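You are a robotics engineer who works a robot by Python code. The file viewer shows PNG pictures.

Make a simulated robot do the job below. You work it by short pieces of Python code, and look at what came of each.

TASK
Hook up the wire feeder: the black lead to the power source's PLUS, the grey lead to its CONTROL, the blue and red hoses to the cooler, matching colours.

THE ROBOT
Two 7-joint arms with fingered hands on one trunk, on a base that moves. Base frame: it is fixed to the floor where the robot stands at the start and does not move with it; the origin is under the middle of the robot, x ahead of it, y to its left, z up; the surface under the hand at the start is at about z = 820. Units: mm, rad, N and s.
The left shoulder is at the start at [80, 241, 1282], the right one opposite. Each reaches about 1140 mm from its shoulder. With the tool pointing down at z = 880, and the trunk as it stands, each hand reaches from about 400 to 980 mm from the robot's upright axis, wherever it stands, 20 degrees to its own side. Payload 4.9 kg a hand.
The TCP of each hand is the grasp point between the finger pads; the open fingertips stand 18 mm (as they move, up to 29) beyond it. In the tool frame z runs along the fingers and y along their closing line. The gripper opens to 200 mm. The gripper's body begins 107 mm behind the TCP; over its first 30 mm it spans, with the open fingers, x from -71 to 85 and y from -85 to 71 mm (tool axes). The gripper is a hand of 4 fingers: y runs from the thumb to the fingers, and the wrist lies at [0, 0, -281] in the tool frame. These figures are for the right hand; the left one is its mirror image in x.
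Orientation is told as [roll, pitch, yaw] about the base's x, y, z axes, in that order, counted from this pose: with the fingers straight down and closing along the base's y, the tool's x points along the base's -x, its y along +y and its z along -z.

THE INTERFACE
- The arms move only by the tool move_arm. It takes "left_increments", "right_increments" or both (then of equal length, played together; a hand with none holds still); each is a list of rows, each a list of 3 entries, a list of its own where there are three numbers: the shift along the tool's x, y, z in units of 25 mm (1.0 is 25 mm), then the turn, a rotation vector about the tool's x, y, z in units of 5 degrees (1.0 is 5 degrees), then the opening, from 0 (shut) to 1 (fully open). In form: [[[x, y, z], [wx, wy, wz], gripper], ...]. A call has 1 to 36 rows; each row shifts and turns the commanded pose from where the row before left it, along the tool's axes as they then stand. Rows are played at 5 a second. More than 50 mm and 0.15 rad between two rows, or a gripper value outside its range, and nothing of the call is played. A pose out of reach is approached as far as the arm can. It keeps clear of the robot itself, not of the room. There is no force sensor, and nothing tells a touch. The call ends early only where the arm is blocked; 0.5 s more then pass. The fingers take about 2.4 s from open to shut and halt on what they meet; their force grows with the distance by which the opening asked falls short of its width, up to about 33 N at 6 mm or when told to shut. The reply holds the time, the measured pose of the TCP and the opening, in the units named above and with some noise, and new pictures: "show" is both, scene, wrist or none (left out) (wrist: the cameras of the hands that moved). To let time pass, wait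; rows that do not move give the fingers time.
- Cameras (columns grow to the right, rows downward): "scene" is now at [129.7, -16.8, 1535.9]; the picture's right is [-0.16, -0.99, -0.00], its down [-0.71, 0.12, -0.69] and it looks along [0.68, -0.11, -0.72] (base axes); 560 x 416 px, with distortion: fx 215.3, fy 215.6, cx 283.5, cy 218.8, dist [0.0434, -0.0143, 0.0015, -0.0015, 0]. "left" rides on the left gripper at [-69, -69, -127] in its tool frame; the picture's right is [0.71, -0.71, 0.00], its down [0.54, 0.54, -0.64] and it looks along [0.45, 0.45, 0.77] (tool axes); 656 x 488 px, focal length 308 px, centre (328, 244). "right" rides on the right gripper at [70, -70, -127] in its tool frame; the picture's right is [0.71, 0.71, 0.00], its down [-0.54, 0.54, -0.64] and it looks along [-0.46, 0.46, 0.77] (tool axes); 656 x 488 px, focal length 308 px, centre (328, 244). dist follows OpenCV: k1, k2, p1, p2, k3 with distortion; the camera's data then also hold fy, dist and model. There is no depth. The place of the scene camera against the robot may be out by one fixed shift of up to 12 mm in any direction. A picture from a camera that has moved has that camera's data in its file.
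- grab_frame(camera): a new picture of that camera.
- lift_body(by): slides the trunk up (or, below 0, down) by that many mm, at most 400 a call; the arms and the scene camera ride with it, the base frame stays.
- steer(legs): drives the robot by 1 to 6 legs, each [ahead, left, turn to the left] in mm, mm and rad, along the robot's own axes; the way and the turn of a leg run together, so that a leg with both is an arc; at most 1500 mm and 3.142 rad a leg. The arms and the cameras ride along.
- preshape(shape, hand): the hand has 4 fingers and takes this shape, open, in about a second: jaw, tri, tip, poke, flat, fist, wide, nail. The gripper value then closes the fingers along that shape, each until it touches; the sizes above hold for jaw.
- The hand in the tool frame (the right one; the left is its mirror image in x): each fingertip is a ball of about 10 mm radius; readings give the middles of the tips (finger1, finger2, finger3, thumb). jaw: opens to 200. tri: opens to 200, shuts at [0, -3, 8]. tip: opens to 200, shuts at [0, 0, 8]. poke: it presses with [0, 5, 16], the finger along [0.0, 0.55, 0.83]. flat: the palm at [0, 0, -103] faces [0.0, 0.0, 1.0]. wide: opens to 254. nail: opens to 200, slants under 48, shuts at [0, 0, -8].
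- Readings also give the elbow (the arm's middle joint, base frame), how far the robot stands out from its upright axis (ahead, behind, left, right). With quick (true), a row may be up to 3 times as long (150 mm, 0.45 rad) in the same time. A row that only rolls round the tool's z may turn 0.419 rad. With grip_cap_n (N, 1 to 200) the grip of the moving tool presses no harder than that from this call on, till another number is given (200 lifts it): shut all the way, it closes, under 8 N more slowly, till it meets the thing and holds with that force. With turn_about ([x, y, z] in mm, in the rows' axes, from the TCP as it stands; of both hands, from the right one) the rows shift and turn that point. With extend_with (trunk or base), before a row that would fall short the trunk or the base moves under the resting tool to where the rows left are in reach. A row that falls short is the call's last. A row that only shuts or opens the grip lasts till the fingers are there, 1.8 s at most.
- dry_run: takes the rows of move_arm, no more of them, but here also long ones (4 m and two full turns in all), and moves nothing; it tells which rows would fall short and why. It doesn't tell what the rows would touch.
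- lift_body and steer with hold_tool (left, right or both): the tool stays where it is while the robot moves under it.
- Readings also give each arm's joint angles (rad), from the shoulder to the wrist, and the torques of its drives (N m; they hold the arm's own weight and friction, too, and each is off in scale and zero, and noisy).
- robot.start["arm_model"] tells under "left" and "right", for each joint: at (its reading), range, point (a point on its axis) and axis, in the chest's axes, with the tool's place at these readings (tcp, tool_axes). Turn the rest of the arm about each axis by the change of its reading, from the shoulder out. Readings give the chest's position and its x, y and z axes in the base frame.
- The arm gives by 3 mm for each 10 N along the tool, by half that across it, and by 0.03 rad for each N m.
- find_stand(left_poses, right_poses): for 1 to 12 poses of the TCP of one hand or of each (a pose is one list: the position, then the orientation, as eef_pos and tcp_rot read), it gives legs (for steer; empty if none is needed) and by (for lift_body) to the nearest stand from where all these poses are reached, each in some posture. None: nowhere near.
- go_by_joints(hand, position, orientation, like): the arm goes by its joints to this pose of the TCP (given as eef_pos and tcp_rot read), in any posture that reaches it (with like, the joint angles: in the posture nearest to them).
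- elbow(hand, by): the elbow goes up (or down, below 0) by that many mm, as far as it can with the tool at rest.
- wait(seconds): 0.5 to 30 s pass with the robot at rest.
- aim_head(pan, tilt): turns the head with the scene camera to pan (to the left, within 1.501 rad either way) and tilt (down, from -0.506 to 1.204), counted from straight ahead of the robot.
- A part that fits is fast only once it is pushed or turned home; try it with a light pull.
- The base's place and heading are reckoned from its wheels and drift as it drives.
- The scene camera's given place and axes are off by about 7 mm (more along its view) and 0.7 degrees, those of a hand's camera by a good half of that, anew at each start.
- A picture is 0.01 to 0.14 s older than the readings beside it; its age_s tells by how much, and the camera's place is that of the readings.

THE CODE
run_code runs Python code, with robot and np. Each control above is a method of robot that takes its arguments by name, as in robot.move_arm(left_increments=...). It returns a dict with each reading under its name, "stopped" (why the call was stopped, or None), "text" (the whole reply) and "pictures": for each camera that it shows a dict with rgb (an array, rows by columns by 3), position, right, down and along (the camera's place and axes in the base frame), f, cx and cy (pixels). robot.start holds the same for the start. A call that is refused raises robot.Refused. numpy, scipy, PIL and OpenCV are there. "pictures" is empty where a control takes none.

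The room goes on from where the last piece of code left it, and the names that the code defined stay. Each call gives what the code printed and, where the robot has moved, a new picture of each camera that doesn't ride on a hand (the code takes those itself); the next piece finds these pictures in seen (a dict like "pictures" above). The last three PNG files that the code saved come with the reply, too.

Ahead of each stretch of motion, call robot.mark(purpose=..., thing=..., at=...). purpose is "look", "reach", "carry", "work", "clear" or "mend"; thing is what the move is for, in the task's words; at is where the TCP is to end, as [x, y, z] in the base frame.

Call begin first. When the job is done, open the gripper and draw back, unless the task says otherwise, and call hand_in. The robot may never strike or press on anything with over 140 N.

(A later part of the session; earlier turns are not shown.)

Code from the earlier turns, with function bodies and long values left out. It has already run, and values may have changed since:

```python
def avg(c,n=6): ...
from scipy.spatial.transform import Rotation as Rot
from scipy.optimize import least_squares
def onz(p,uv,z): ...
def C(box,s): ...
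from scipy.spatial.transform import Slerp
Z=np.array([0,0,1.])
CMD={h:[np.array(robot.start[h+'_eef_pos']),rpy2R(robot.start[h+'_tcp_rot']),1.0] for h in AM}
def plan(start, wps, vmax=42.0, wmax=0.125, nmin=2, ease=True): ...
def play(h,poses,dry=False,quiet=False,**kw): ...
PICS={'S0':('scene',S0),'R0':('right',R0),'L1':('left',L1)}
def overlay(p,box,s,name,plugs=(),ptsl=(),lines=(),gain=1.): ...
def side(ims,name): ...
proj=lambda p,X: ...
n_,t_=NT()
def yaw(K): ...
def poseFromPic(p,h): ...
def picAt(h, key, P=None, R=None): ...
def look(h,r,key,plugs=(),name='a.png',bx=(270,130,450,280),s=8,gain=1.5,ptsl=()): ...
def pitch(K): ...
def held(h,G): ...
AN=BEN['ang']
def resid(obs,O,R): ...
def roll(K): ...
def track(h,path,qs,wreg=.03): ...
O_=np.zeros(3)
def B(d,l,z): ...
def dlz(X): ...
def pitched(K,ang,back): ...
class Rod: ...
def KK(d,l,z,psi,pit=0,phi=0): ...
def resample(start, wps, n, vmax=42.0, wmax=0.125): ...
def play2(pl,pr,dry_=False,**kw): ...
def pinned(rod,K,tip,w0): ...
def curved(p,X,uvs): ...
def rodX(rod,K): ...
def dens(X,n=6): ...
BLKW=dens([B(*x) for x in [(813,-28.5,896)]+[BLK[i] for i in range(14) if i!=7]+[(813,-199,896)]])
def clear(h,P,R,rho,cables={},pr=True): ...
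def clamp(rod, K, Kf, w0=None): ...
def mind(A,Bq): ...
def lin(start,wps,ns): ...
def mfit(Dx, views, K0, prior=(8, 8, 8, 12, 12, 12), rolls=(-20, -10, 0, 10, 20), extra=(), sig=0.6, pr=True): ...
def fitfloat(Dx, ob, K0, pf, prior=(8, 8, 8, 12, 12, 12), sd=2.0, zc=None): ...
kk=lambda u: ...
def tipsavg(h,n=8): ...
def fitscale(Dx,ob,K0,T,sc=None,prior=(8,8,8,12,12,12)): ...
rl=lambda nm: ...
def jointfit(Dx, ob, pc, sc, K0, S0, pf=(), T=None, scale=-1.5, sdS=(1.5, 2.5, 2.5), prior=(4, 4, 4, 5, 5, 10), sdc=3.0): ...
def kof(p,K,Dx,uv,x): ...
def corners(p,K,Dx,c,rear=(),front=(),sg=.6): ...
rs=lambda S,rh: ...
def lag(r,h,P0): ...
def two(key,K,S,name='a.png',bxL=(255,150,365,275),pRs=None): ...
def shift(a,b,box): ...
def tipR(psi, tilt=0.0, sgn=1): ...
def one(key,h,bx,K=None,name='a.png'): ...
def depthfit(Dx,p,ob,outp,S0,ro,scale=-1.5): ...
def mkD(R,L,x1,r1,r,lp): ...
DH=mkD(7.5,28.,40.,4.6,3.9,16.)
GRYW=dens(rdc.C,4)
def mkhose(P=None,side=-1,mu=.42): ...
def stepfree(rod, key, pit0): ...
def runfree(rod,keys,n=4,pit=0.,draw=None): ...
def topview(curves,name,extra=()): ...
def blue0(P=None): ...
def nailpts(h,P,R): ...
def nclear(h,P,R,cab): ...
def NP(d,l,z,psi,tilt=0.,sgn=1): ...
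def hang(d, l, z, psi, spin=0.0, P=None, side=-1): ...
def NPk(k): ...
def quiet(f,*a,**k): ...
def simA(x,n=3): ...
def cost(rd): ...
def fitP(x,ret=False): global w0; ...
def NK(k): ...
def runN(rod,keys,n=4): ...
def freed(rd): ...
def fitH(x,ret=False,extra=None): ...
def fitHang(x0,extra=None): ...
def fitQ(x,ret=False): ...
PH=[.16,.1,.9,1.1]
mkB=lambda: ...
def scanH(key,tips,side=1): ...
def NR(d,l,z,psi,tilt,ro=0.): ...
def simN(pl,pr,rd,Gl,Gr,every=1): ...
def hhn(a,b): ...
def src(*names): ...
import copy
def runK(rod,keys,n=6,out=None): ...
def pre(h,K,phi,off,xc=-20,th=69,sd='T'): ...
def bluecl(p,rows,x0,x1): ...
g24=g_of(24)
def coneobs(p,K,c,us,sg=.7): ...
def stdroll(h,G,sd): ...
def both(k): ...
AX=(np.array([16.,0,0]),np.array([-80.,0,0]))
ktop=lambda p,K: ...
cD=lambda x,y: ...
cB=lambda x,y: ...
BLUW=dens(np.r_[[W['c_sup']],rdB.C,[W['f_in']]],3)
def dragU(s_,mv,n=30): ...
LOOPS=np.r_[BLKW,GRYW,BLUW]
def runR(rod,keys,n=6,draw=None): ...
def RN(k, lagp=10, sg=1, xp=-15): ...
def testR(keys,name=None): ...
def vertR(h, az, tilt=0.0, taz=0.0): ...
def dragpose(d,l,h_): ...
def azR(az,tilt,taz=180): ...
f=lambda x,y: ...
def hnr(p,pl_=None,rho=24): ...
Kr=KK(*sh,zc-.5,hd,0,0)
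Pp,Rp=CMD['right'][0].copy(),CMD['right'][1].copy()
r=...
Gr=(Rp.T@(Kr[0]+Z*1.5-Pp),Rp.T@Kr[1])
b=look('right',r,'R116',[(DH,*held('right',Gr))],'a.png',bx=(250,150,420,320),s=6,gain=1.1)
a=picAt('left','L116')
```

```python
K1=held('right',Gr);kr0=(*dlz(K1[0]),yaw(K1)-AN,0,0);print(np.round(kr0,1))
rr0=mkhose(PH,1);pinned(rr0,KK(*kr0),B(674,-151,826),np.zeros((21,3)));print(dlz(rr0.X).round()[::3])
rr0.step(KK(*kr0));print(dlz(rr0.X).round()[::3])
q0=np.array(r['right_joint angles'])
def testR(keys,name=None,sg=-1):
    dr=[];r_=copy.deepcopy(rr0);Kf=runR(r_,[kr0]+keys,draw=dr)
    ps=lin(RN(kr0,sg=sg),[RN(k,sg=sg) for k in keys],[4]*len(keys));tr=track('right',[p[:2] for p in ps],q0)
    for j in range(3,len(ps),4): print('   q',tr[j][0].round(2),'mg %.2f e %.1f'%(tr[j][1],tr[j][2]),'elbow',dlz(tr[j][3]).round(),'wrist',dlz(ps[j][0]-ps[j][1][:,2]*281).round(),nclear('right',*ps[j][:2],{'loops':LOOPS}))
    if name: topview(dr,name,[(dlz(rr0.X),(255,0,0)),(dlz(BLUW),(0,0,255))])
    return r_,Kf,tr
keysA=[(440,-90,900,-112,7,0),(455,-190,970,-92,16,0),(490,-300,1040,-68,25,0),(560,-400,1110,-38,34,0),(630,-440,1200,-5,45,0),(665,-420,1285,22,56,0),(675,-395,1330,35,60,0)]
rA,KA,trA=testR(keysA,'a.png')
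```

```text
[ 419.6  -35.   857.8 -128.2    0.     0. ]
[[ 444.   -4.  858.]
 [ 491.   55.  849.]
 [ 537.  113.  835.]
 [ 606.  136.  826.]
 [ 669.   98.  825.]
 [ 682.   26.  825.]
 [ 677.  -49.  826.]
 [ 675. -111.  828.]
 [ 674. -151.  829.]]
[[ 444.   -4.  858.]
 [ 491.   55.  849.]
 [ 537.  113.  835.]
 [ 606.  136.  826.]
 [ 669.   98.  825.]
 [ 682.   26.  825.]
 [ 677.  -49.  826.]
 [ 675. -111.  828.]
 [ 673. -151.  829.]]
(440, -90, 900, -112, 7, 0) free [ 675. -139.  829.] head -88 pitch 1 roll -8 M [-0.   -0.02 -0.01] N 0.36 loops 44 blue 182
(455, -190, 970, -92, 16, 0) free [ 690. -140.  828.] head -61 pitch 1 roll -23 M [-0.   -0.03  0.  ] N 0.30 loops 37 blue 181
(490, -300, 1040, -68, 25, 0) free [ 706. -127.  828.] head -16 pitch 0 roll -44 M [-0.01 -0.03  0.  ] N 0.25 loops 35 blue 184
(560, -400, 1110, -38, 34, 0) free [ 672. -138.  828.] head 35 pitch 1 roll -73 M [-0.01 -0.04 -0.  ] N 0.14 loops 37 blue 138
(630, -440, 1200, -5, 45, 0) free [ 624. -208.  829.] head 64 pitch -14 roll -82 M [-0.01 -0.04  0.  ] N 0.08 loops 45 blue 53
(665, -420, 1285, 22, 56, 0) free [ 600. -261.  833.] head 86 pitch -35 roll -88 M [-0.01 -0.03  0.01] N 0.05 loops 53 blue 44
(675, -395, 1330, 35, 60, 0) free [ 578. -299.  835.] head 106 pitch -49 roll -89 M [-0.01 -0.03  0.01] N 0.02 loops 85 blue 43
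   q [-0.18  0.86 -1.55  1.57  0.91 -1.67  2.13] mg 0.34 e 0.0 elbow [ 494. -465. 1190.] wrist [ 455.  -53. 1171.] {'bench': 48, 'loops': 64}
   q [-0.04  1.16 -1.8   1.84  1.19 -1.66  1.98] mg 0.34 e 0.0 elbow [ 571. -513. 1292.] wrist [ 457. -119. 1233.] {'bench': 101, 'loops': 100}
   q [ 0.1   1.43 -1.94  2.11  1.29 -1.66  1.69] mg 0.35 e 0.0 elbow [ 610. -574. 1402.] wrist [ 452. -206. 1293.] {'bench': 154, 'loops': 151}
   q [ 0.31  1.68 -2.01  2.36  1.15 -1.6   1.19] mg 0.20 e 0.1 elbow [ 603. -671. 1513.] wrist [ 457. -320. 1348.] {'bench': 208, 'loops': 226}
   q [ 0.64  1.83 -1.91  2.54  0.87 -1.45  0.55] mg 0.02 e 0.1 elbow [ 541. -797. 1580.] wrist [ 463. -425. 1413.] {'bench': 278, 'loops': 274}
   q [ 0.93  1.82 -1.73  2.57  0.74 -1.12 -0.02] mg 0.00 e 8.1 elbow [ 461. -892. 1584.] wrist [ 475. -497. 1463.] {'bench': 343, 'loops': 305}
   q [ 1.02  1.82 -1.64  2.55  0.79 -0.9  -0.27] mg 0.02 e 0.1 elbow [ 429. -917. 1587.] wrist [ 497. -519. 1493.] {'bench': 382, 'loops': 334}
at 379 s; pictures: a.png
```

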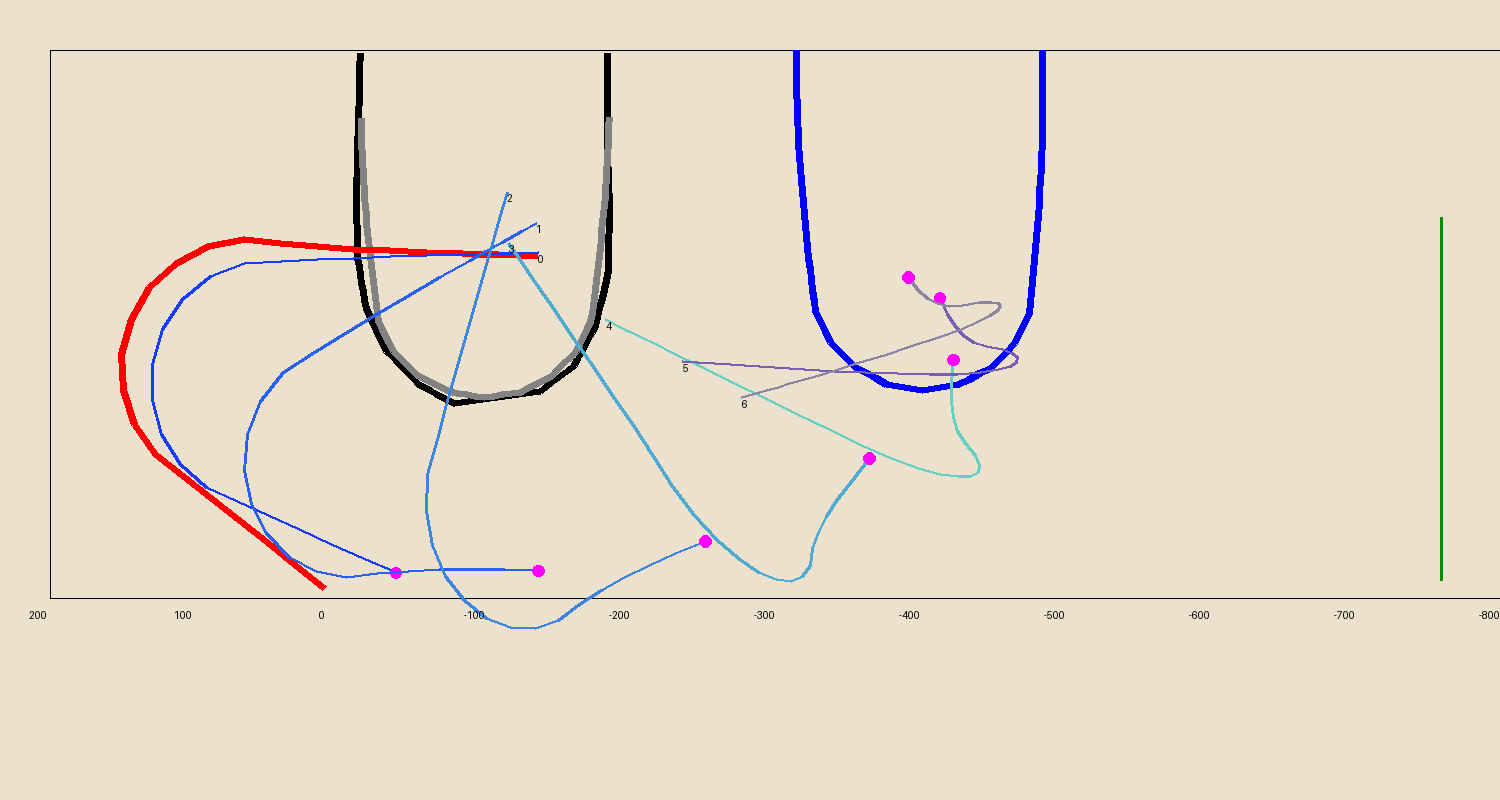

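```python
keysA=[(440,-90,900,-112,7,0),(455,-190,970,-92,16,0),(495,-295,1040,-66,25,0),(570,-385,1105,-33,33,0),(645,-405,1190,5,43,0),(672,-370,1280,36,54,0),(672,-335,1338,54,60,0)]
rA,KA,trA=testR(keysA,'a.png');wEnd=RN(keysA[-1],sg=-1);hose=dens(rA.X[:-4],4)
qL=np.array(r['left_joint angles'])
for phi in (-45,-30,-15):
    o=[]
    for off in ([-30,0,85],[-28,0,36],[0,0,0]):
        P,R=pre('left',KA,phi,off);c_=clear('left',P,R,24,{'grey':GRYW,'blue':BLUW,'hose':hose},False);o.append(({k:round(v) for k,v in c_.items() if k!='box'},round(hnr(wEnd,(P,R)))))
    path=[(p[0],p[1]) for p in lin(CMD['left'],[(P,R,0)],[10])];tr=track('left',path,qL)
    print(phi,o,'q',tr[-1][0].round(2),'mg %.2f'%min(t[1] for t in tr),'e %.1f'%max(t[2] for t in tr),'wrist',dlz(P-R[:,2]*281).round())
```

```text
(440, -90, 900, -112, 7, 0) free [ 675. -139.  829.] head -88 pitch 1 roll -8 M [-0.   -0.02 -0.01] N 0.36 loops 44 blue 182
(455, -190, 970, -92, 16, 0) free [ 690. -140.  828.] head -61 pitch 1 roll -23 M [-0.   -0.03  0.  ] N 0.30 loops 37 blue 181
(495, -295, 1040, -66, 25, 0) free [ 706. -127.  828.] head -17 pitch 0 roll -44 M [-0.01 -0.03  0.  ] N 0.25 loops 35 blue 184
(570, -385, 1105, -33, 33, 0) free [ 678. -129.  828.] head 33 pitch 0 roll -71 M [-0.01 -0.04 -0.  ] N 0.15 loops 36 blue 147
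(645, -405, 1190, 5, 43, 0) free [ 629. -184.  828.] head 65 pitch -12 roll -82 M [-0.01 -0.04  0.  ] N 0.09 loops 44 blue 54
(672, -370, 1280, 36, 54, 0) free [ 597. -228.  832.] head 90 pitch -33 roll -89 M [-0.01 -0.03  0.01] N 0.05 loops 46 blue 53
(672, -335, 1338, 54, 60, 0) free [ 556. -285.  836.] head 125 pitch -52 roll -89 M [-0.01 -0.03  0.01] N 0.01 loops 65 blue 58
   q [-0.18  0.86 -1.55  1.57  0.91 -1.67  2.13] mg 0.34 e 0.0 elbow [ 494. -465. 1190.] wrist [ 455.  -53. 1171.] {'bench': 48, 'loops': 64}
   q [-0.04  1.16 -1.8   1.84  1.19 -1.66  1.98] mg 0.34 e 0.0 elbow [ 571. -513. 1292.] wrist [ 457. -119. 1233.] {'bench': 101, 'loops': 100}
   q [ 0.09  1.43 -1.94  2.1   1.28 -1.66  1.65] mg 0.35 e 0.0 elbow [ 610. -571. 1402.] wrist [ 454. -202. 1293.] {'bench': 154, 'loops': 149}
   q [ 0.31  1.68 -2.02  2.34  1.12 -1.56  1.1 ] mg 0.22 e 0.1 elbow [ 604. -669. 1512.] wrist [ 463. -316. 1345.] {'bench': 205, 'loops': 218}
   q [ 0.63  1.83 -1.92  2.48  0.86 -1.32  0.37] mg 0.08 e 0.1 elbow [ 544. -792. 1580.] wrist [ 486. -419. 1409.] {'bench': 272, 'loops': 267}
   q [ 0.89  1.82 -1.74  2.49  0.81 -0.93 -0.25] mg 0.07 e 0.1 elbow [ 471. -882. 1585.] wrist [ 511. -487. 1465.] {'bench': 341, 'loops': 303}
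   q [ 0.97  1.82 -1.63  2.42  1.05 -0.63 -0.7 ] mg 0.14 e 0.1 elbow [ 446. -903. 1589.] wrist [ 544. -511. 1501.] {'bench': 390, 'loops': 332}
-45 [({'bench': 68, 'grey': 123, 'blue': 99, 'hose': 53, 'black': 126}, 82), ({'bench': 45, 'grey': 102, 'blue': 55, 'hose': 13, 'black': 101}, 59), ({'bench': 7, 'grey': 86, 'blue': 18, 'hose': 6, 'black': 79}, 73)] q [ 0.2   1.13 -2.02  1.67  1.11 -1.67  0.62] mg 0.29 e 0.0 wrist [ 565. -425. 1109.]
-30 [({'bench': 77, 'grey': 106, 'blue': 110, 'hose': 53, 'black': 111}, 56), ({'bench': 49, 'grey': 98, 'blue': 63, 'hose': 13, 'black': 96}, 35), ({'bench': 8, 'grey': 84, 'blue': 24, 'hose': 8, 'black': 82}, 57)] q [ 0.3   1.07 -1.97  1.7   1.06 -1.67  0.31] mg 0.30 e 0.0 wrist [ 575. -402. 1119.]
-15 [({'bench': 84, 'grey': 90, 'blue': 119, 'hose': 53, 'black': 96}, 38), ({'bench': 53, 'grey': 81, 'blue': 70, 'hose': 13, 'black': 86}, 19), ({'bench': 10, 'grey': 66, 'blue': 32, 'hose': 9, 'black': 71}, 48)] q [ 0.38  1.02 -1.92  1.72  1.04 -1.67 -0.01] mg 0.30 e 0.0 wrist [ 591. -381. 1126.]
at 379 s; pictures: a.png
```

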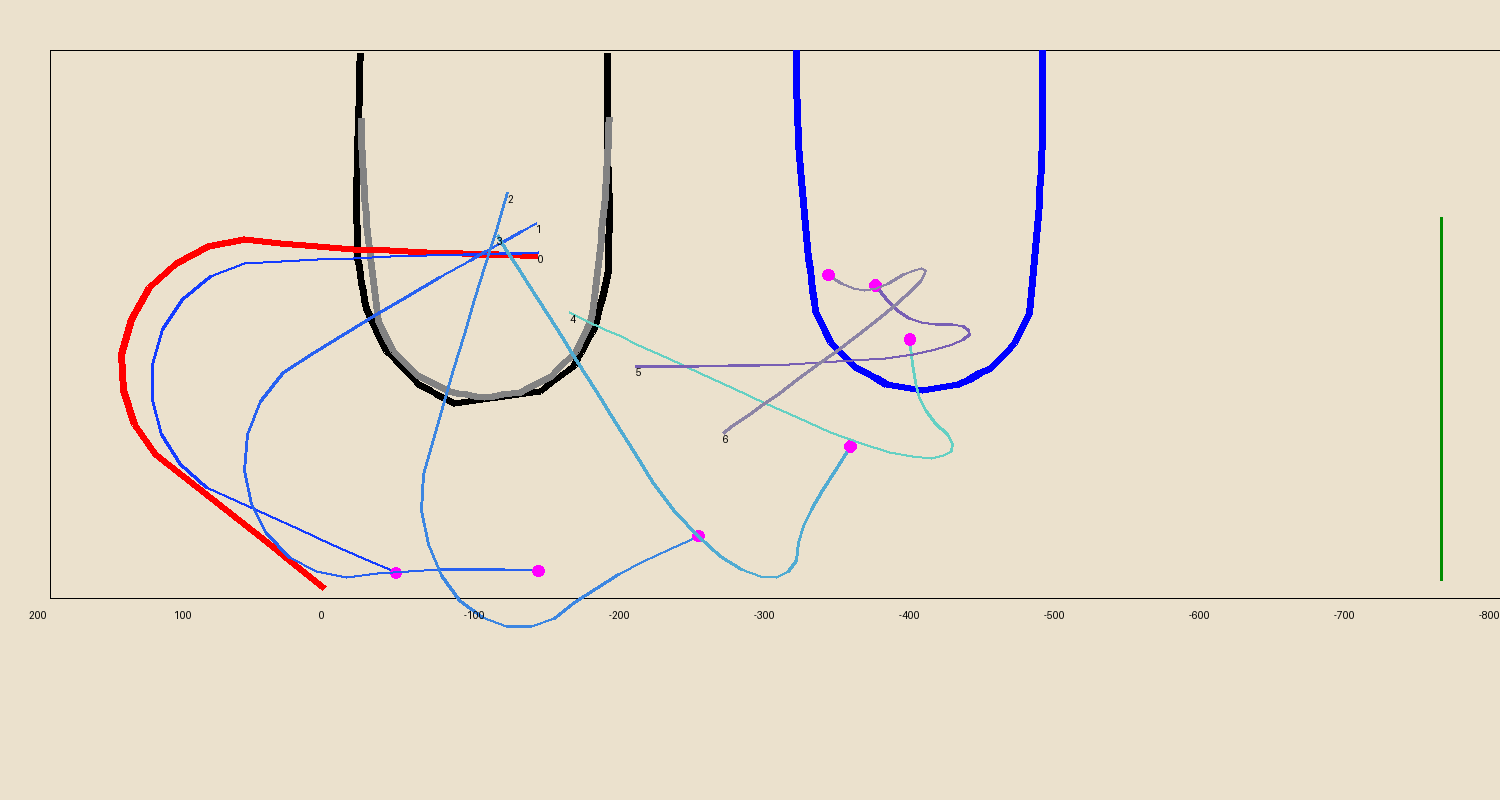

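```python
pr=plan(CMD['right'],[RN(k,sg=-1) for k in keysA],34,.115);print(len(pr))
Pl,Rl=pre('left',KA,-45,[-30,0,130]);print(dlz(Pl))
Rmid=Slerp([0,1],Rot.from_matrix([CMD['left'][1],Rl]))(.5).as_matrix()
plm=plan(CMD['left'],[(B(510,-30,1010),Rmid,g24),(Pl,Rl,g24)],36,.125);print(len(plm))
n=min(36,len(pr)+3);pr+=[pr[-1]]*(n-len(pr));pl=[tuple(CMD['left'])]*(n-len(plm))+plm
r_=copy.deepcopy(rr0);ki=np.array([kr0]+keysA);kp=np.array([RN(k,sg=-1)[0] for k in ki])
for p,q in zip(pl,pr):
    R_=q[1]@Gr[1];K=(q[0]+q[1]@Gr[0],R_);K=pitched(K,min(10,pitch(K)/3),15);r_.step(K);hs=dens(r_.X,3)
    c_=clear('left',p[0],p[1],24,{'grey':GRYW,'hose':hs},False)
    print(dlz(p[0]).round(),dlz(q[0]).round(),{k:round(v) for k,v in c_.items() if k in('grey','hose','bench')},'hh %.0f'%hnr(q,p),'tip',dlz(r_.X[-1]).round(),'loops %.0f'%(mind(hs,LOOPS)-8))
x=play2(pl,pr,True)
```

```text
31
[ 456.42 -307.48  938.52]
16
[ 590.  175. 1000.] [432. -31. 857.] {'bench': 154, 'grey': 190, 'hose': 153} hh 132 tip [ 673. -151.  829.] loops 47
[ 590.  175. 1000.] [438. -47. 869.] {'bench': 154, 'grey': 190, 'hose': 154} hh 135 tip [ 673. -151.  829.] loops 47
[ 590.  175. 1000.] [444. -69. 885.] {'bench': 154, 'grey': 190, 'hose': 154} hh 142 tip [ 675. -151.  829.] loops 45
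[ 590.  175. 1000.] [448. -95. 904.] {'bench': 154, 'grey': 190, 'hose': 156} hh 154 tip [ 678. -151.  829.] loops 44
[ 590.  175. 1000.] [ 450. -123.  923.] {'bench': 154, 'grey': 190, 'hose': 162} hh 171 tip [ 683. -151.  829.] loops 41
[ 590.  175. 1000.] [ 452. -151.  941.] {'bench': 154, 'grey': 190, 'hose': 170} hh 190 tip [ 690. -151.  829.] loops 39
[ 590.  175. 1000.] [ 456. -179.  960.] {'bench': 154, 'grey': 190, 'hose': 183} hh 210 tip [ 697. -149.  829.] loops 38
[ 590.  175. 1000.] [ 462. -207.  978.] {'bench': 154, 'grey': 190, 'hose': 201} hh 232 tip [ 704. -146.  829.] loops 36
[ 590.  175. 1000.] [ 470. -234.  995.] {'bench': 154, 'grey': 190, 'hose': 221} hh 256 tip [ 709. -142.  829.] loops 36
[ 590.  175. 1000.] [ 479. -260. 1011.] {'bench': 154, 'grey': 190, 'hose': 244} hh 281 tip [ 714. -136.  829.] loops 36
[ 590.  175. 1000.] [ 490. -283. 1026.] {'bench': 154, 'grey': 190, 'hose': 266} hh 305 tip [ 717. -130.  828.] loops 37
[ 590.  175. 1000.] [ 502. -306. 1039.] {'bench': 154, 'grey': 190, 'hose': 288} hh 331 tip [ 718. -124.  828.] loops 38
[ 590.  175. 1000.] [ 515. -329. 1052.] {'bench': 154, 'grey': 190, 'hose': 305} hh 358 tip [ 717. -119.  828.] loops 38
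[ 590.  175. 1000.] [ 529. -349. 1063.] {'bench': 154, 'grey': 190, 'hose': 317} hh 384 tip [ 711. -116.  828.] loops 37
[ 590.  175. 1000.] [ 544. -367. 1075.] {'bench': 154, 'grey': 190, 'hose': 320} hh 409 tip [ 701. -118.  828.] loops 39
[ 590.  175. 1000.] [ 559. -378. 1087.] {'bench': 154, 'grey': 190, 'hose': 321} hh 424 tip [ 689. -122.  828.] loops 43
[ 590.  175. 1000.] [ 574. -385. 1101.] {'bench': 154, 'grey': 190, 'hose': 321} hh 432 tip [ 679. -126.  828.] loops 45
[ 590.  175. 1000.] [ 589. -390. 1114.] {'bench': 154, 'grey': 190, 'hose': 323} hh 439 tip [ 670. -132.  828.] loops 46
[ 583.  161. 1002.] [ 603. -395. 1127.] {'bench': 157, 'grey': 179, 'hose': 317} hh 431 tip [ 662. -139.  827.] loops 45
[ 570.  133. 1005.] [ 617. -399. 1141.] {'bench': 161, 'grey': 160, 'hose': 304} hh 410 tip [ 654. -148.  827.] loops 45
[ 556.  101. 1007.] [ 628. -403. 1155.] {'bench': 165, 'grey': 140, 'hose': 288} hh 383 tip [ 646. -159.  826.] loops 45
[ 542.   68. 1009.] [ 637. -405. 1171.] {'bench': 166, 'grey': 125, 'hose': 274} hh 353 tip [ 637. -171.  826.] loops 46
[ 529.   34. 1010.] [ 644. -405. 1188.] {'bench': 167, 'grey': 111, 'hose': 259} hh 324 tip [ 629. -183.  826.] loops 47
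[ 518.    0. 1010.] [ 652. -400. 1205.] {'bench': 167, 'grey': 101, 'hose': 243} hh 294 tip [ 623. -191.  826.] loops 49
[ 509.  -34. 1010.] [ 659. -393. 1222.] {'bench': 167, 'grey': 97, 'hose': 227} hh 252 tip [ 618. -198.  826.] loops 50
[ 501.  -69. 1008.] [ 665. -384. 1240.] {'bench': 164, 'grey': 95, 'hose': 211} hh 208 tip [ 612. -206.  826.] loops 52
[ 493. -103. 1004.] [ 669. -374. 1259.] {'bench': 158, 'grey': 94, 'hose': 194} hh 169 tip [ 603. -215.  826.] loops 55
[ 486. -138.  997.] [ 671. -364. 1278.] {'bench': 150, 'grey': 93, 'hose': 174} hh 139 tip [ 591. -228.  826.] loops 58
[ 478. -172.  988.] [ 672. -351. 1298.] {'bench': 141, 'grey': 93, 'hose': 152} hh 122 tip [ 575. -245.  826.] loops 62
[ 472. -205.  978.] [ 671. -341. 1313.] {'bench': 129, 'grey': 99, 'hose': 129} hh 121 tip [ 561. -264.  826.] loops 64
[ 466. -238.  966.] [ 671. -336. 1320.] {'bench': 117, 'grey': 111, 'hose': 110} hh 118 tip [ 551. -279.  826.] loops 63
[ 461. -271.  954.] [ 671. -336. 1320.] {'bench': 103, 'grey': 129, 'hose': 97} hh 109 tip [ 547. -284.  826.] loops 63
[ 458. -296.  943.] [ 671. -336. 1320.] {'bench': 92, 'grey': 143, 'hose': 92} hh 110 tip [ 546. -285.  826.] loops 63
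[ 456. -307.  939.] [ 671. -336. 1320.] {'bench': 87, 'grey': 150, 'hose': 92} hh 113 tip [ 546. -285.  826.] loops 63
34 ['every row is in reach']
at 379 s; pictures: scene
```

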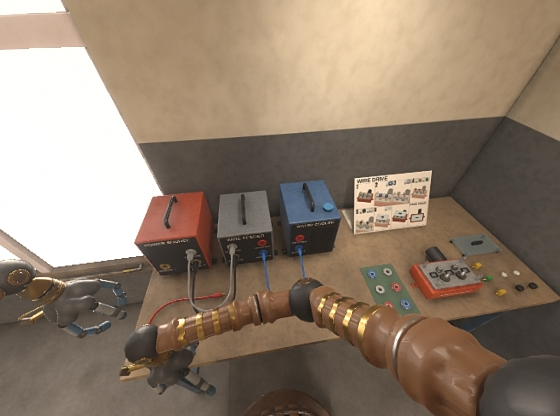

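```python
robot.mark(purpose='carry',thing='red hose',at=[float(v) for v in pr[-1][0]])
r=play2(pl,pr,grip_cap_n=8)
```

```text
left t 386.9 stopped None pos [ 508.8 -198.1  938.8] err [-2.03 -2.9   0.28] rot err deg [-0.09 -0.2   0.07] w 48.5
  q [0.15, 1.229, -2.037, 2.002, 1.246, -1.749, 0.96] elbow [579.8, 74.6, 1312.4] chest z 1479.3
  tips [[-33.0, -0.1, 7.5], [0.1, 34.0, 7.4], [33.4, 0.5, 8.6], [-0.1, -33.3, 8.1]]
right t 386.9 stopped None pos [ 725.6 -173.2 1320.4] err [-0.73  1.4   0.21] rot err deg [ 0.23 -0.1   0.3 ] w 10.1
  q [0.97, 1.904, -1.662, 2.436, 1.0, -0.565, -0.613] elbow [629.4, -767.2, 1620.1] chest z 1479.3
  tips [[115.7, 0.1, 7.7], [0.2, 16.5, -7.2], [-114.9, 0.5, 6.0], [-0.6, -14.0, -8.4]]
at 387 s; pictures: scene
```

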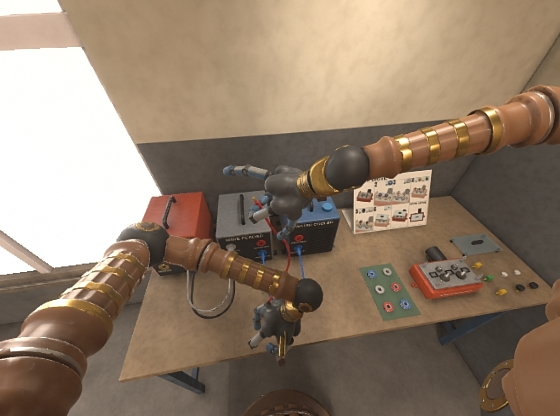

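```python
a,b=both('117');pS=avg('scene',3);PICS['S117']=('scene',pS)
Kq=rodX(r_,K)
side([overlay(a,(0,0,656,488),1.4,None,[(DH,*Kq)],ptsl=r_.X[:-4]),overlay(b,(0,0,656,488),1.4,None,ptsl=r_.X[:-4])],'a.png')
```

```text
left [-2.2 -1.3 -0.4]
right [-0.7  0.5  0.7]
at 389 s; pictures: a.png
```

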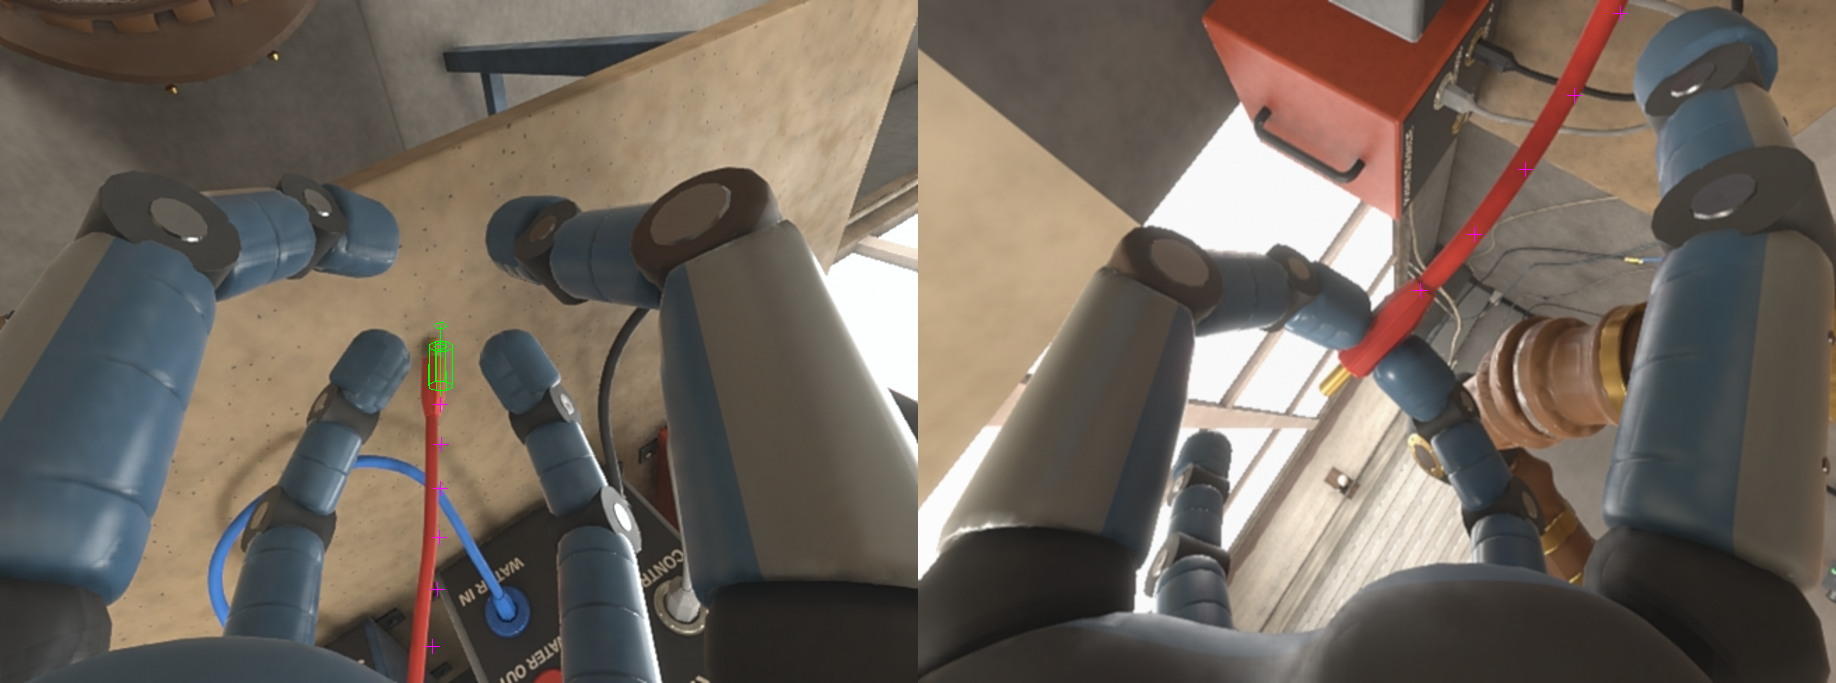

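```python
pL=a;bx=(280,235,340,315);s=14
overlay(pL,bx,s,'a.png',gain=1.7)
overlay(pL,(130,200,480,488),3,'b.png',ptsl=BLUW[::2],gain=1.3)
```

```text
at 389 s; pictures: a.png, b.png
```

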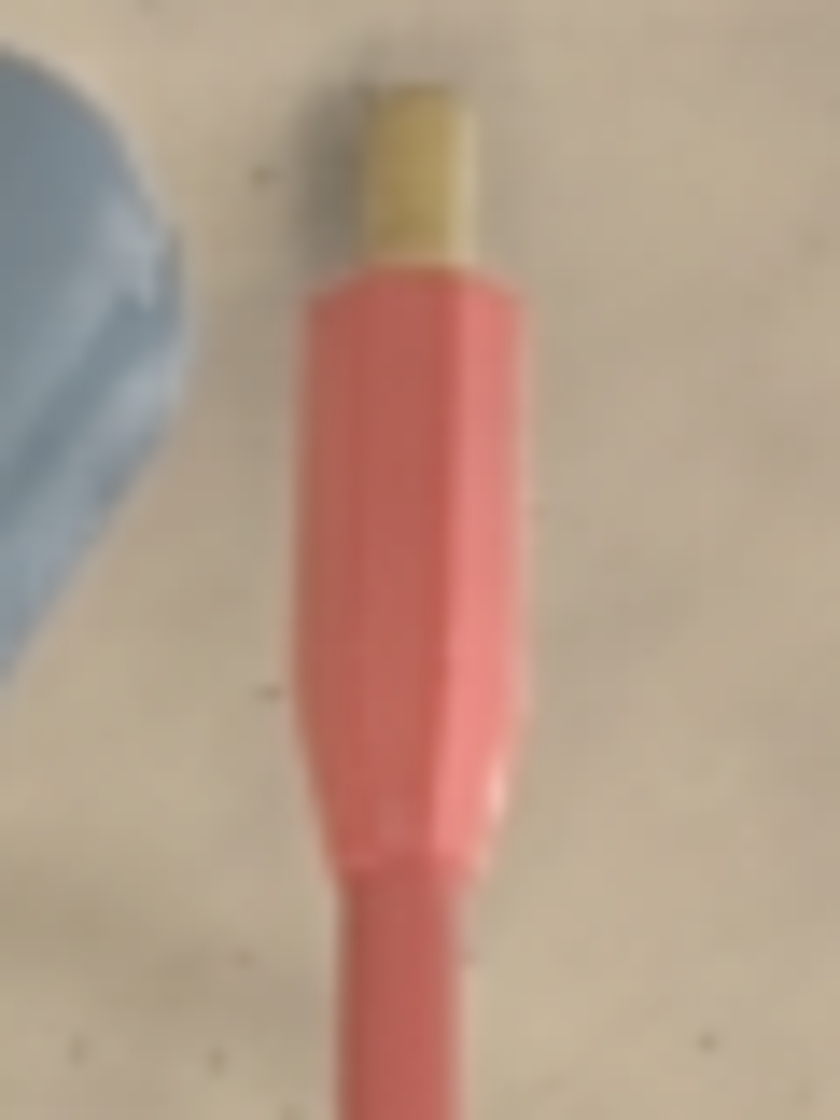

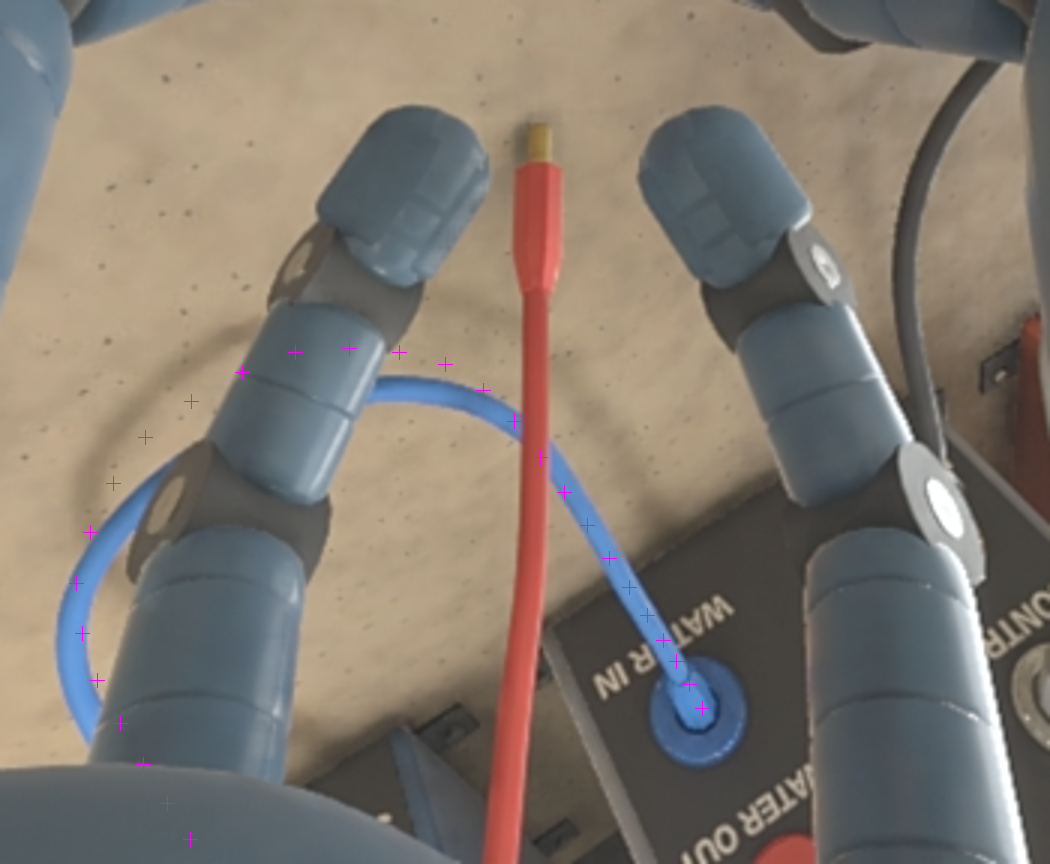

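```python
c=C(bx,s);K1=(Kq[0]+B(12,-9,0)-O_,Kq[1])
def standfit(p,K1,ob,ztip=823,pri=20,ppos=50):
    def f(x):
        R=K1[1]@Rot.from_rotvec(np.radians(x[3:])).as_matrix();O=K1[0]+x[:3];tip=O+R[:,0]*16
        return np.r_[resid(ob,O,R*.985),(tip[2]-ztip)/1.5,x[3:]/pri,x[:3]/ppos]
    s_=least_squares(f,np.zeros(6));x=s_.x;Kx=(K1[0]+x[:3],K1[1]@Rot.from_rotvec(np.radians(x[3:])).as_matrix())
    print(round(s_.cost,1),dlz(Kx[0]).round(1),'head %.1f pitch %.1f roll %.1f'%(yaw(Kx)-AN,pitch(Kx),roll(Kx)));return Kx
tipX=onz(pL,c(420,105),824);K1=(tipX-Kq[1][:,0]*16,Kq[1])
ob=corners(pL,K1,DH,c,rear=[(292,685),(527,695),(447,670)],front=[(370,268),(462,267),(525,298),(305,300)],sg=.6)+coneobs(pL,K1,c,[(372,855),(432,855)],.8)
ob+=[(pL,AX,c(*u),.4) for u in ((420,170),(402,930),(399,1080))]
Kr2=standfit(pL,K1,ob,823.5)
overlay(pL,bx,s,'a.png',[(DH,*Kr2)],gain=1.7)
# blue loop: left camera against the scene picture
pS=PICS['S113'][1];overlay(pS,(240,230,330,320),10,'b.png',ptsl=BLUW[::2])
```

```text
1.5 [ 558.  -298.9  835.9] head 126.2 pitch -52.3 roll -88.0
at 389 s; pictures: a.png, b.png
```

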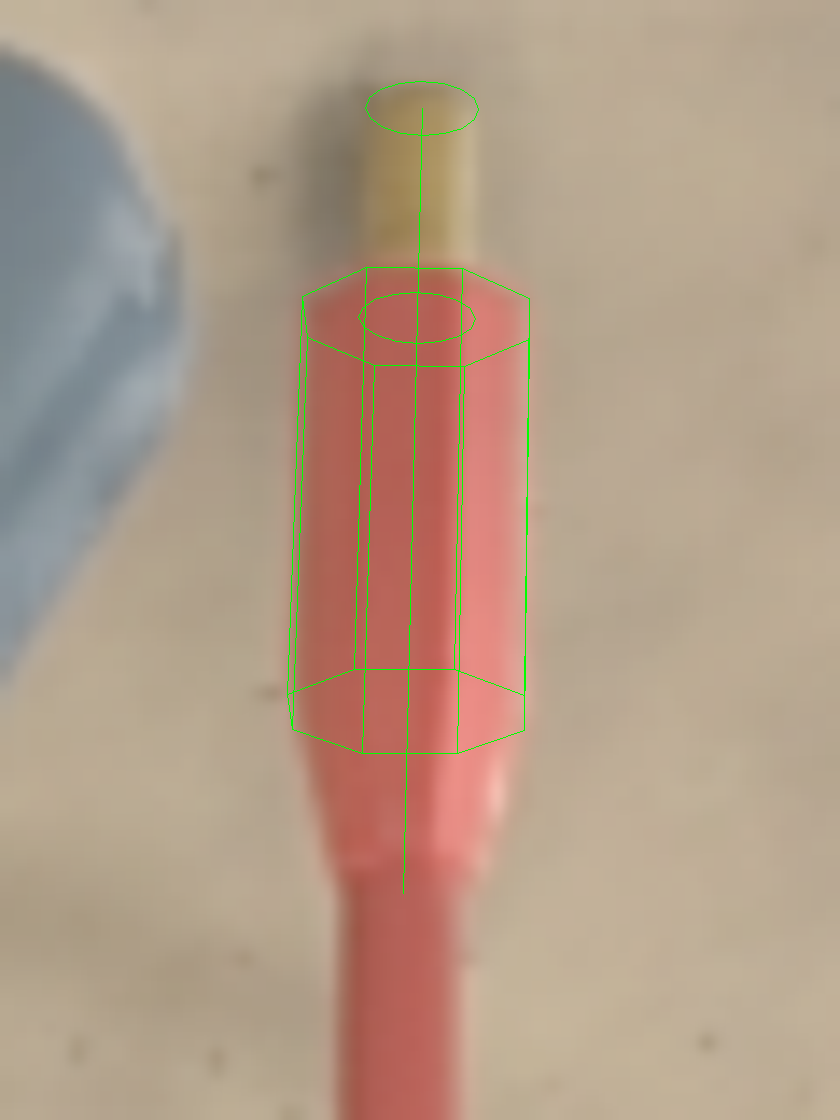

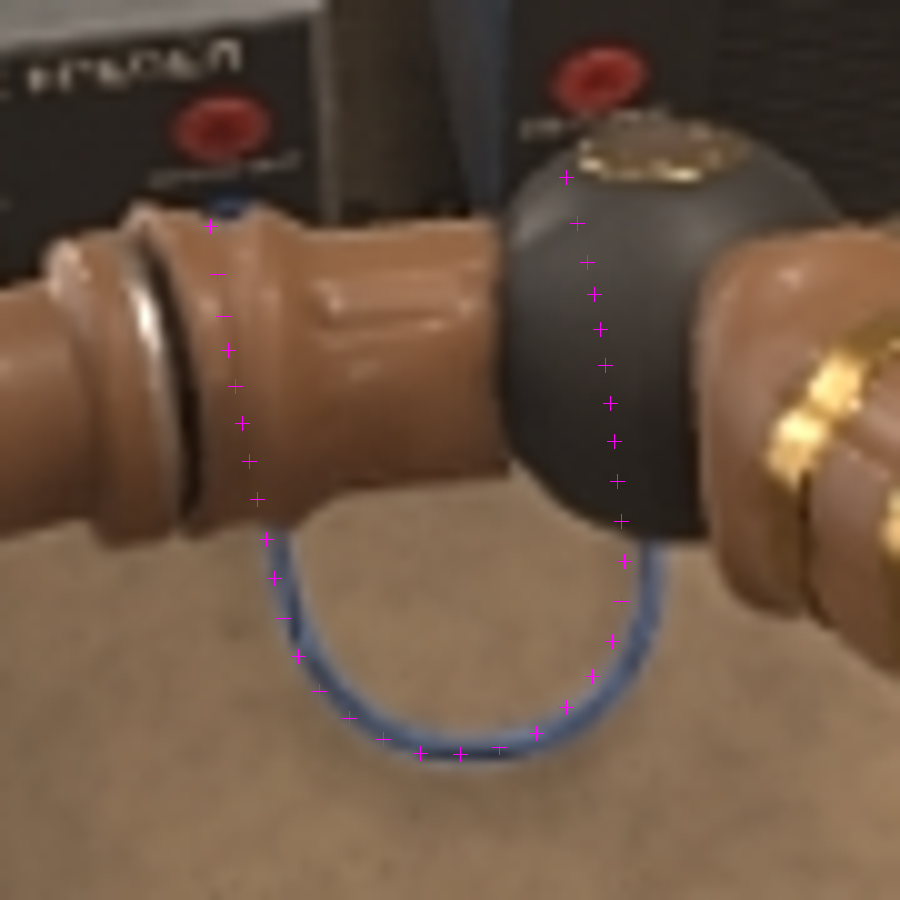

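```python
cb=C((130,200),3);uL=np.array([cb(*u) for u in [(385,388),(440,392),(500,417),(560,470),(620,575),(165,470),(100,545),(72,640),(90,735)]])
cs=C((240,230),10);uS=np.array([cs(*u) for u in [(277,540),(300,640),(360,718),(460,750),(570,725),(630,660),(652,560)]])-[2.0,-.3]
B0=BLUW.copy();wq=(np.maximum(775-dlz(B0)[:,0],0)/195)
def bl(x): return B0+(wq**1.3)[:,None]*(x[0]*Z+x[1]*n_+x[2]*t_)+(wq*(dlz(B0)[:,1]+414)/85*x[3])[:,None]*t_
s_=least_squares(lambda x:np.r_[curved(pL,bl(x),uL)/1.5,curved(pS,bl(x),uS)/.7],[15,-5,0,0]);print(s_.x.round(1),s_.fun.round(1));BLUW=bl(s_.x);LOOPS=np.r_[BLKW,GRYW,BLUW];print(dlz(BLUW).round()[::6])
K1=held('right',Gr);K1=pitched(K1,8,15);rdc=mkhose(PH,1);clamp(rdc,K1,Kr2,r_.w);hose=dens(rdc.C,4);print(rdc.M.round(3),rdc.M2.round(3),rdc.F.round(2))
for phi in (-43,-30):
    wps=[(*pre('left',Kr2,phi,[-28,0,42]),g24),(*pre('left',Kr2,phi,[-24,0,3]),g24),(*pre('left',Kr2,phi,[0,0,0]),g24)]
    for p in wps:
        c_=clear('left',p[0],p[1],24,{'grey':GRYW,'blue':BLUW,'hose':hose},False);print(phi,dlz(p[0]).round(),{k:round(v) for k,v in c_.items()},'hh %.0f'%hnr(CMD['right'],p))
```

```text
[ 36.5 -15.7   4.8   0.3] [ 0.7  0.3  0.5 -1.2  0.7 -0.9 -0.5  1.4  0.1 -0.7 -0.5 -0.3  0.6 -0.5 -1.  -0.7]
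[[ 815. -499.  896.]
 [ 749. -499.  897.]
 [ 697. -495.  892.]
 [ 648. -490.  881.]
 [ 601. -476.  869.]
 [ 569. -437.  863.]
 [ 570. -387.  860.]
 [ 602. -349.  863.]
 [ 649. -337.  875.]
 [ 698. -333.  887.]
 [ 749. -330.  894.]
 [ 815. -329.  896.]]
[-0.01 -0.03  0.01] [-0. -0.  0.] [ 0.02 -0.   -0.57]
-43 [ 538. -323.  900.] {'bench': 49, 'box': 207, 'grey': 115, 'blue': 22, 'hose': 17, 'black': 114} hh 58
-43 [ 571. -324.  879.] {'bench': 28, 'box': 174, 'grey': 109, 'blue': -9, 'hose': 9, 'black': 102} hh 55
-43 [ 565. -312.  859.] {'bench': 8, 'box': 180, 'grey': 100, 'blue': -9, 'hose': 6, 'black': 92} hh 71
-30 [ 542. -315.  904.] {'bench': 53, 'box': 196, 'grey': 110, 'blue': 29, 'hose': 17, 'black': 109} hh 34
-30 [ 572. -323.  880.] {'bench': 29, 'box': 166, 'grey': 103, 'blue': -7, 'hose': 11, 'black': 102} hh 37
-30 [ 566. -312.  859.] {'bench': 8, 'box': 173, 'grey': 95, 'blue': -10, 'hose': 8, 'black': 94} hh 56
at 389 s; pictures: none, as the robot has not moved
```

```python
Kh=held('right',Gr);kh=(*dlz(K1[0]),yaw(K1)-AN,pitch(K1),roll(K1));print(np.round(kh,1))
rb=mkhose(PH,1);tip=Kr2[0]+Kr2[1][:,0]*16;pinned(rb,K1,tip+Z*2,r_.w);Kf=rodX(rb,K1);print(dlz(Kf[0]).round(),yaw(Kf)-AN,pitch(Kf),rb.prev[1].sum(),rb.Fy)
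rb.step(K1);print(dlz(rodX(rb,K1)[0]).round())
for dk in ((-25,15,0,8),(-35,20,2,6),(-30,25,2,10)):
    k2=tuple(np.array(kh)+[*dk,0,0]);r2_=copy.deepcopy(rb);Kn=runR(r2_,[kh,k2])
    Rz=Rot.from_euler('z',dk[3],degrees=True).as_matrix();Rn=Rz@CMD['right'][1];Pn=B(*k2[:3])+Rz@(CMD['right'][0]-K1[0]);wn=(Pn,Rn,0.)
    print(dlz(Pn-Rn[:,2]*281).round(),track('right',[wn[:2]],np.array(r['right_joint angles']))[0][:3])
    for off in ([-28,0,42],[-24,0,3],[0,0,0]):
        p=pre('left',Kn,-43,off);c_=clear('left',p[0],p[1],24,{'grey':GRYW,'blue':BLUW},False);print('   ',{k:round(v) for k,v in c_.items()},'hh %.0f'%hnr(wn,p))
```

```text
[ 672.6 -334.2 1337.3   54.    58.     0. ]
[ 556. -297.  836.] 126.13381230353629 -52.91456682103189 0.024826007147416007 [ 0.01 -0.   -0.58]
[ 555. -296.  836.]
(np.float64(647.578980272522), np.float64(-319.20310202059136), np.float64(1337.280389058799), np.float64(61.99999999999997), np.float64(57.999999999999964), np.float64(1.90833280887811e-14)) free [ 526. -296.  836.] head 134 pitch -53 roll -88 M [-0.01 -0.03  0.01] N 0.02 loops 127 blue 34
[ 545. -512. 1501.] (array([ 0.97,  1.84, -1.64,  2.42,  1.18, -0.54, -0.9 ]), np.float64(0.1453258344242223), np.float64(0.07253705649769807))
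    {'bench': 48, 'box': 235, 'grey': 120, 'blue': 36, 'black': 124} hh 59
    {'bench': 28, 'box': 202, 'grey': 102, 'blue': 3, 'black': 101} hh 54
    {'bench': 8, 'box': 209, 'grey': 94, 'blue': -5, 'black': 92} hh 71
(np.float64(637.578980272522), np.float64(-314.20310202059136), np.float64(1339.280389058799), np.float64(59.99999999999997), np.float64(57.999999999999964), np.float64(1.90833280887811e-14)) free [ 516. -291.  836.] head 134 pitch -54 roll -88 M [-0.01 -0.03  0.01] N 0.02 loops 127 blue 36
[ 529. -503. 1503.] (array([ 0.96,  1.83, -1.63,  2.46,  1.1 , -0.59, -0.77]), np.float64(0.10701314673814943), np.float64(0.10223637447114545))
    {'bench': 49, 'box': 247, 'grey': 121, 'blue': 45, 'black': 125} hh 60
    {'bench': 29, 'box': 214, 'grey': 100, 'blue': 12, 'black': 101} hh 54
    {'bench': 8, 'box': 221, 'grey': 93, 'blue': 4, 'black': 92} hh 71
(np.float64(642.578980272522), np.float64(-309.20310202059136), np.float64(1339.280389058799), np.float64(63.99999999999997), np.float64(57.999999999999964), np.float64(1.90833280887811e-14)) free [ 520. -294.  836.] head 138 pitch -54 roll -88 M [-0.01 -0.03  0.01] N 0.01 loops 127 blue 35
[ 547. -505. 1503.] (array([ 0.96,  1.84, -1.64,  2.41,  1.22, -0.53, -0.94]), np.float64(0.15273798053135001), np.float64(0.06667128916001444))
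    {'bench': 49, 'box': 240, 'grey': 120, 'blue': 39, 'black': 125} hh 60
    {'bench': 29, 'box': 207, 'grey': 97, 'blue': 7, 'black': 99} hh 54
    {'bench': 8, 'box': 215, 'grey': 90, 'blue': -1, 'black': 90} hh 71
at 389 s; pictures: none, as the robot has not moved
```

```python
dk=(-43,48,2,5)
k2=tuple(np.array(kh)+[*dk,0,0]);r2_=copy.deepcopy(rb);Kn=runR(r2_,[kh,k2])
Rz=Rot.from_euler('z',dk[3],degrees=True).as_matrix();Rn=Rz@CMD['right'][1];Pn=B(*k2[:3])+Rz@(CMD['right'][0]-K1[0]);wn=(Pn,Rn,0.)
print(dlz(Pn-Rn[:,2]*281).round(),track('right',[wn[:2]],np.array(r['right_joint angles']))[0][:3])
for off in ([-30,0,75],[-28,0,42],[-24,0,3],[0,0,0]):
    p=pre('left',Kn,-43,off);c_=clear('left',p[0],p[1],24,{'grey':GRYW,'blue':BLUW,'hose':dens(r2_.X[:-4],3)},False);print('   ',dlz(p[0]).round(),{k:round(v) for k,v in c_.items()},'hh %.0f'%hnr(wn,p))
wl_=(*pre('left',Kn,-43,[-30,0,72]),g24)
pr=plan(CMD['right'],[wn],12,.05);pl=resample(CMD['left'],[wl_],len(pr));print(len(pr),[round(hnr(q,p)) for p,q in zip(pl,pr)])
x=play2(pl,pr,True)
```

```text
(np.float64(629.578980272522), np.float64(-286.20310202059136), np.float64(1339.280389058799), np.float64(58.99999999999997), np.float64(57.999999999999964), np.float64(1.90833280887811e-14)) free [ 505. -268.  836.] head 136 pitch -54 roll -86 M [-0.01 -0.03  0.01] N 0.02 loops 125 blue 39
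[ 517. -473. 1503.] (array([ 0.88,  1.83, -1.62,  2.47,  1.  , -0.66, -0.63]), np.float64(0.09568614556923416), np.float64(0.12135581678749971))
    [ 459. -298.  916.] {'bench': 65, 'box': 286, 'grey': 131, 'blue': 86, 'hose': 43, 'black': 138} hh 75
    [ 488. -295.  900.] {'bench': 49, 'box': 257, 'grey': 107, 'blue': 57, 'hose': 16, 'black': 112} hh 60
    [ 521. -290.  880.] {'bench': 29, 'box': 224, 'grey': 81, 'blue': 25, 'hose': 8, 'black': 85} hh 54
    [ 514. -280.  859.] {'bench': 8, 'box': 231, 'grey': 75, 'blue': 19, 'hose': 6, 'black': 76} hh 71
7 [109, 102, 94, 87, 80, 75, 73]
7 ['every row is in reach']
at 389 s; pictures: scene
```

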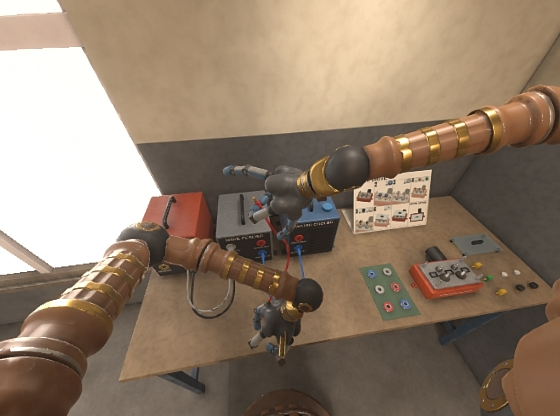

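```python
robot.mark(purpose='reach',thing='red hose, feeder end',at=[float(v) for v in pre('left',Kn,-43,[0,0,0])[0]])
r=play2(pl,pr)
```

```text
left t 391.6 stopped None pos [ 513.  -184.4  912.9] err [-0.71  0.1  -1.47] rot err deg [ 0.18 -0.18  0.13] w 48.5
  q [0.218, 1.196, -2.054, 1.962, 1.23, -1.689, 1.021] elbow [563.5, 99.6, 1300.6] chest z 1479.2
  tips [[-33.0, -0.1, 7.5], [0.1, 34.0, 7.4], [33.4, 0.5, 8.6], [-0.1, -33.3, 8.1]]
right t 391.6 stopped None pos [ 672.4 -136.6 1322.2] err [-1.37  1.12  0.01] rot err deg [ 0.24 -0.08  0.05] w 9.7
  q [0.881, 1.883, -1.634, 2.487, 0.97, -0.627, -0.562] elbow [647.9, -740.5, 1615.3] chest z 1479.2
  tips [[115.7, 0.1, 7.7], [-0.3, 15.3, -8.4], [-114.9, 0.5, 6.0], [-0.6, -14.0, -8.4]]
at 392 s; pictures: scene
```

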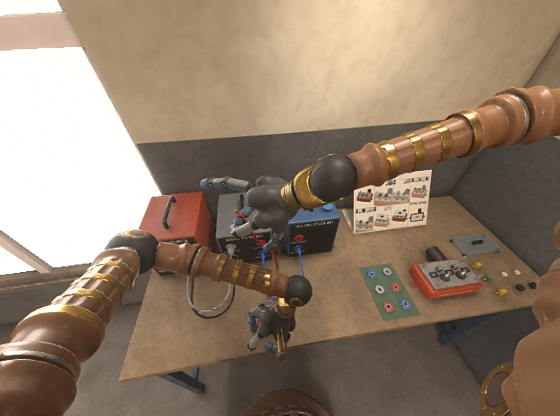

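```python
PICS['L118']=('left',avg('left',3));pL=picAt('left','L118');print((poseFromPic(PICS['L118'][1],'left')[0]-CMD['left'][0])@np.c_[n_,t_,Z])
uv=proj(pL,Kn[0]-Kn[1][:,0]*15);bx=tuple(int(v) for v in np.r_[uv-[45,55],uv+[45,55]]);print(bx)
side([overlay(pL,bx,10,None,gain=1.6),overlay(pL,bx,10,None,[(DH,*Kn)],gain=1.6)],'a.png')
```

```text
[-0.35 -0.18 -1.51]
(275, 174, 365, 284)
at 393 s; pictures: a.png
```

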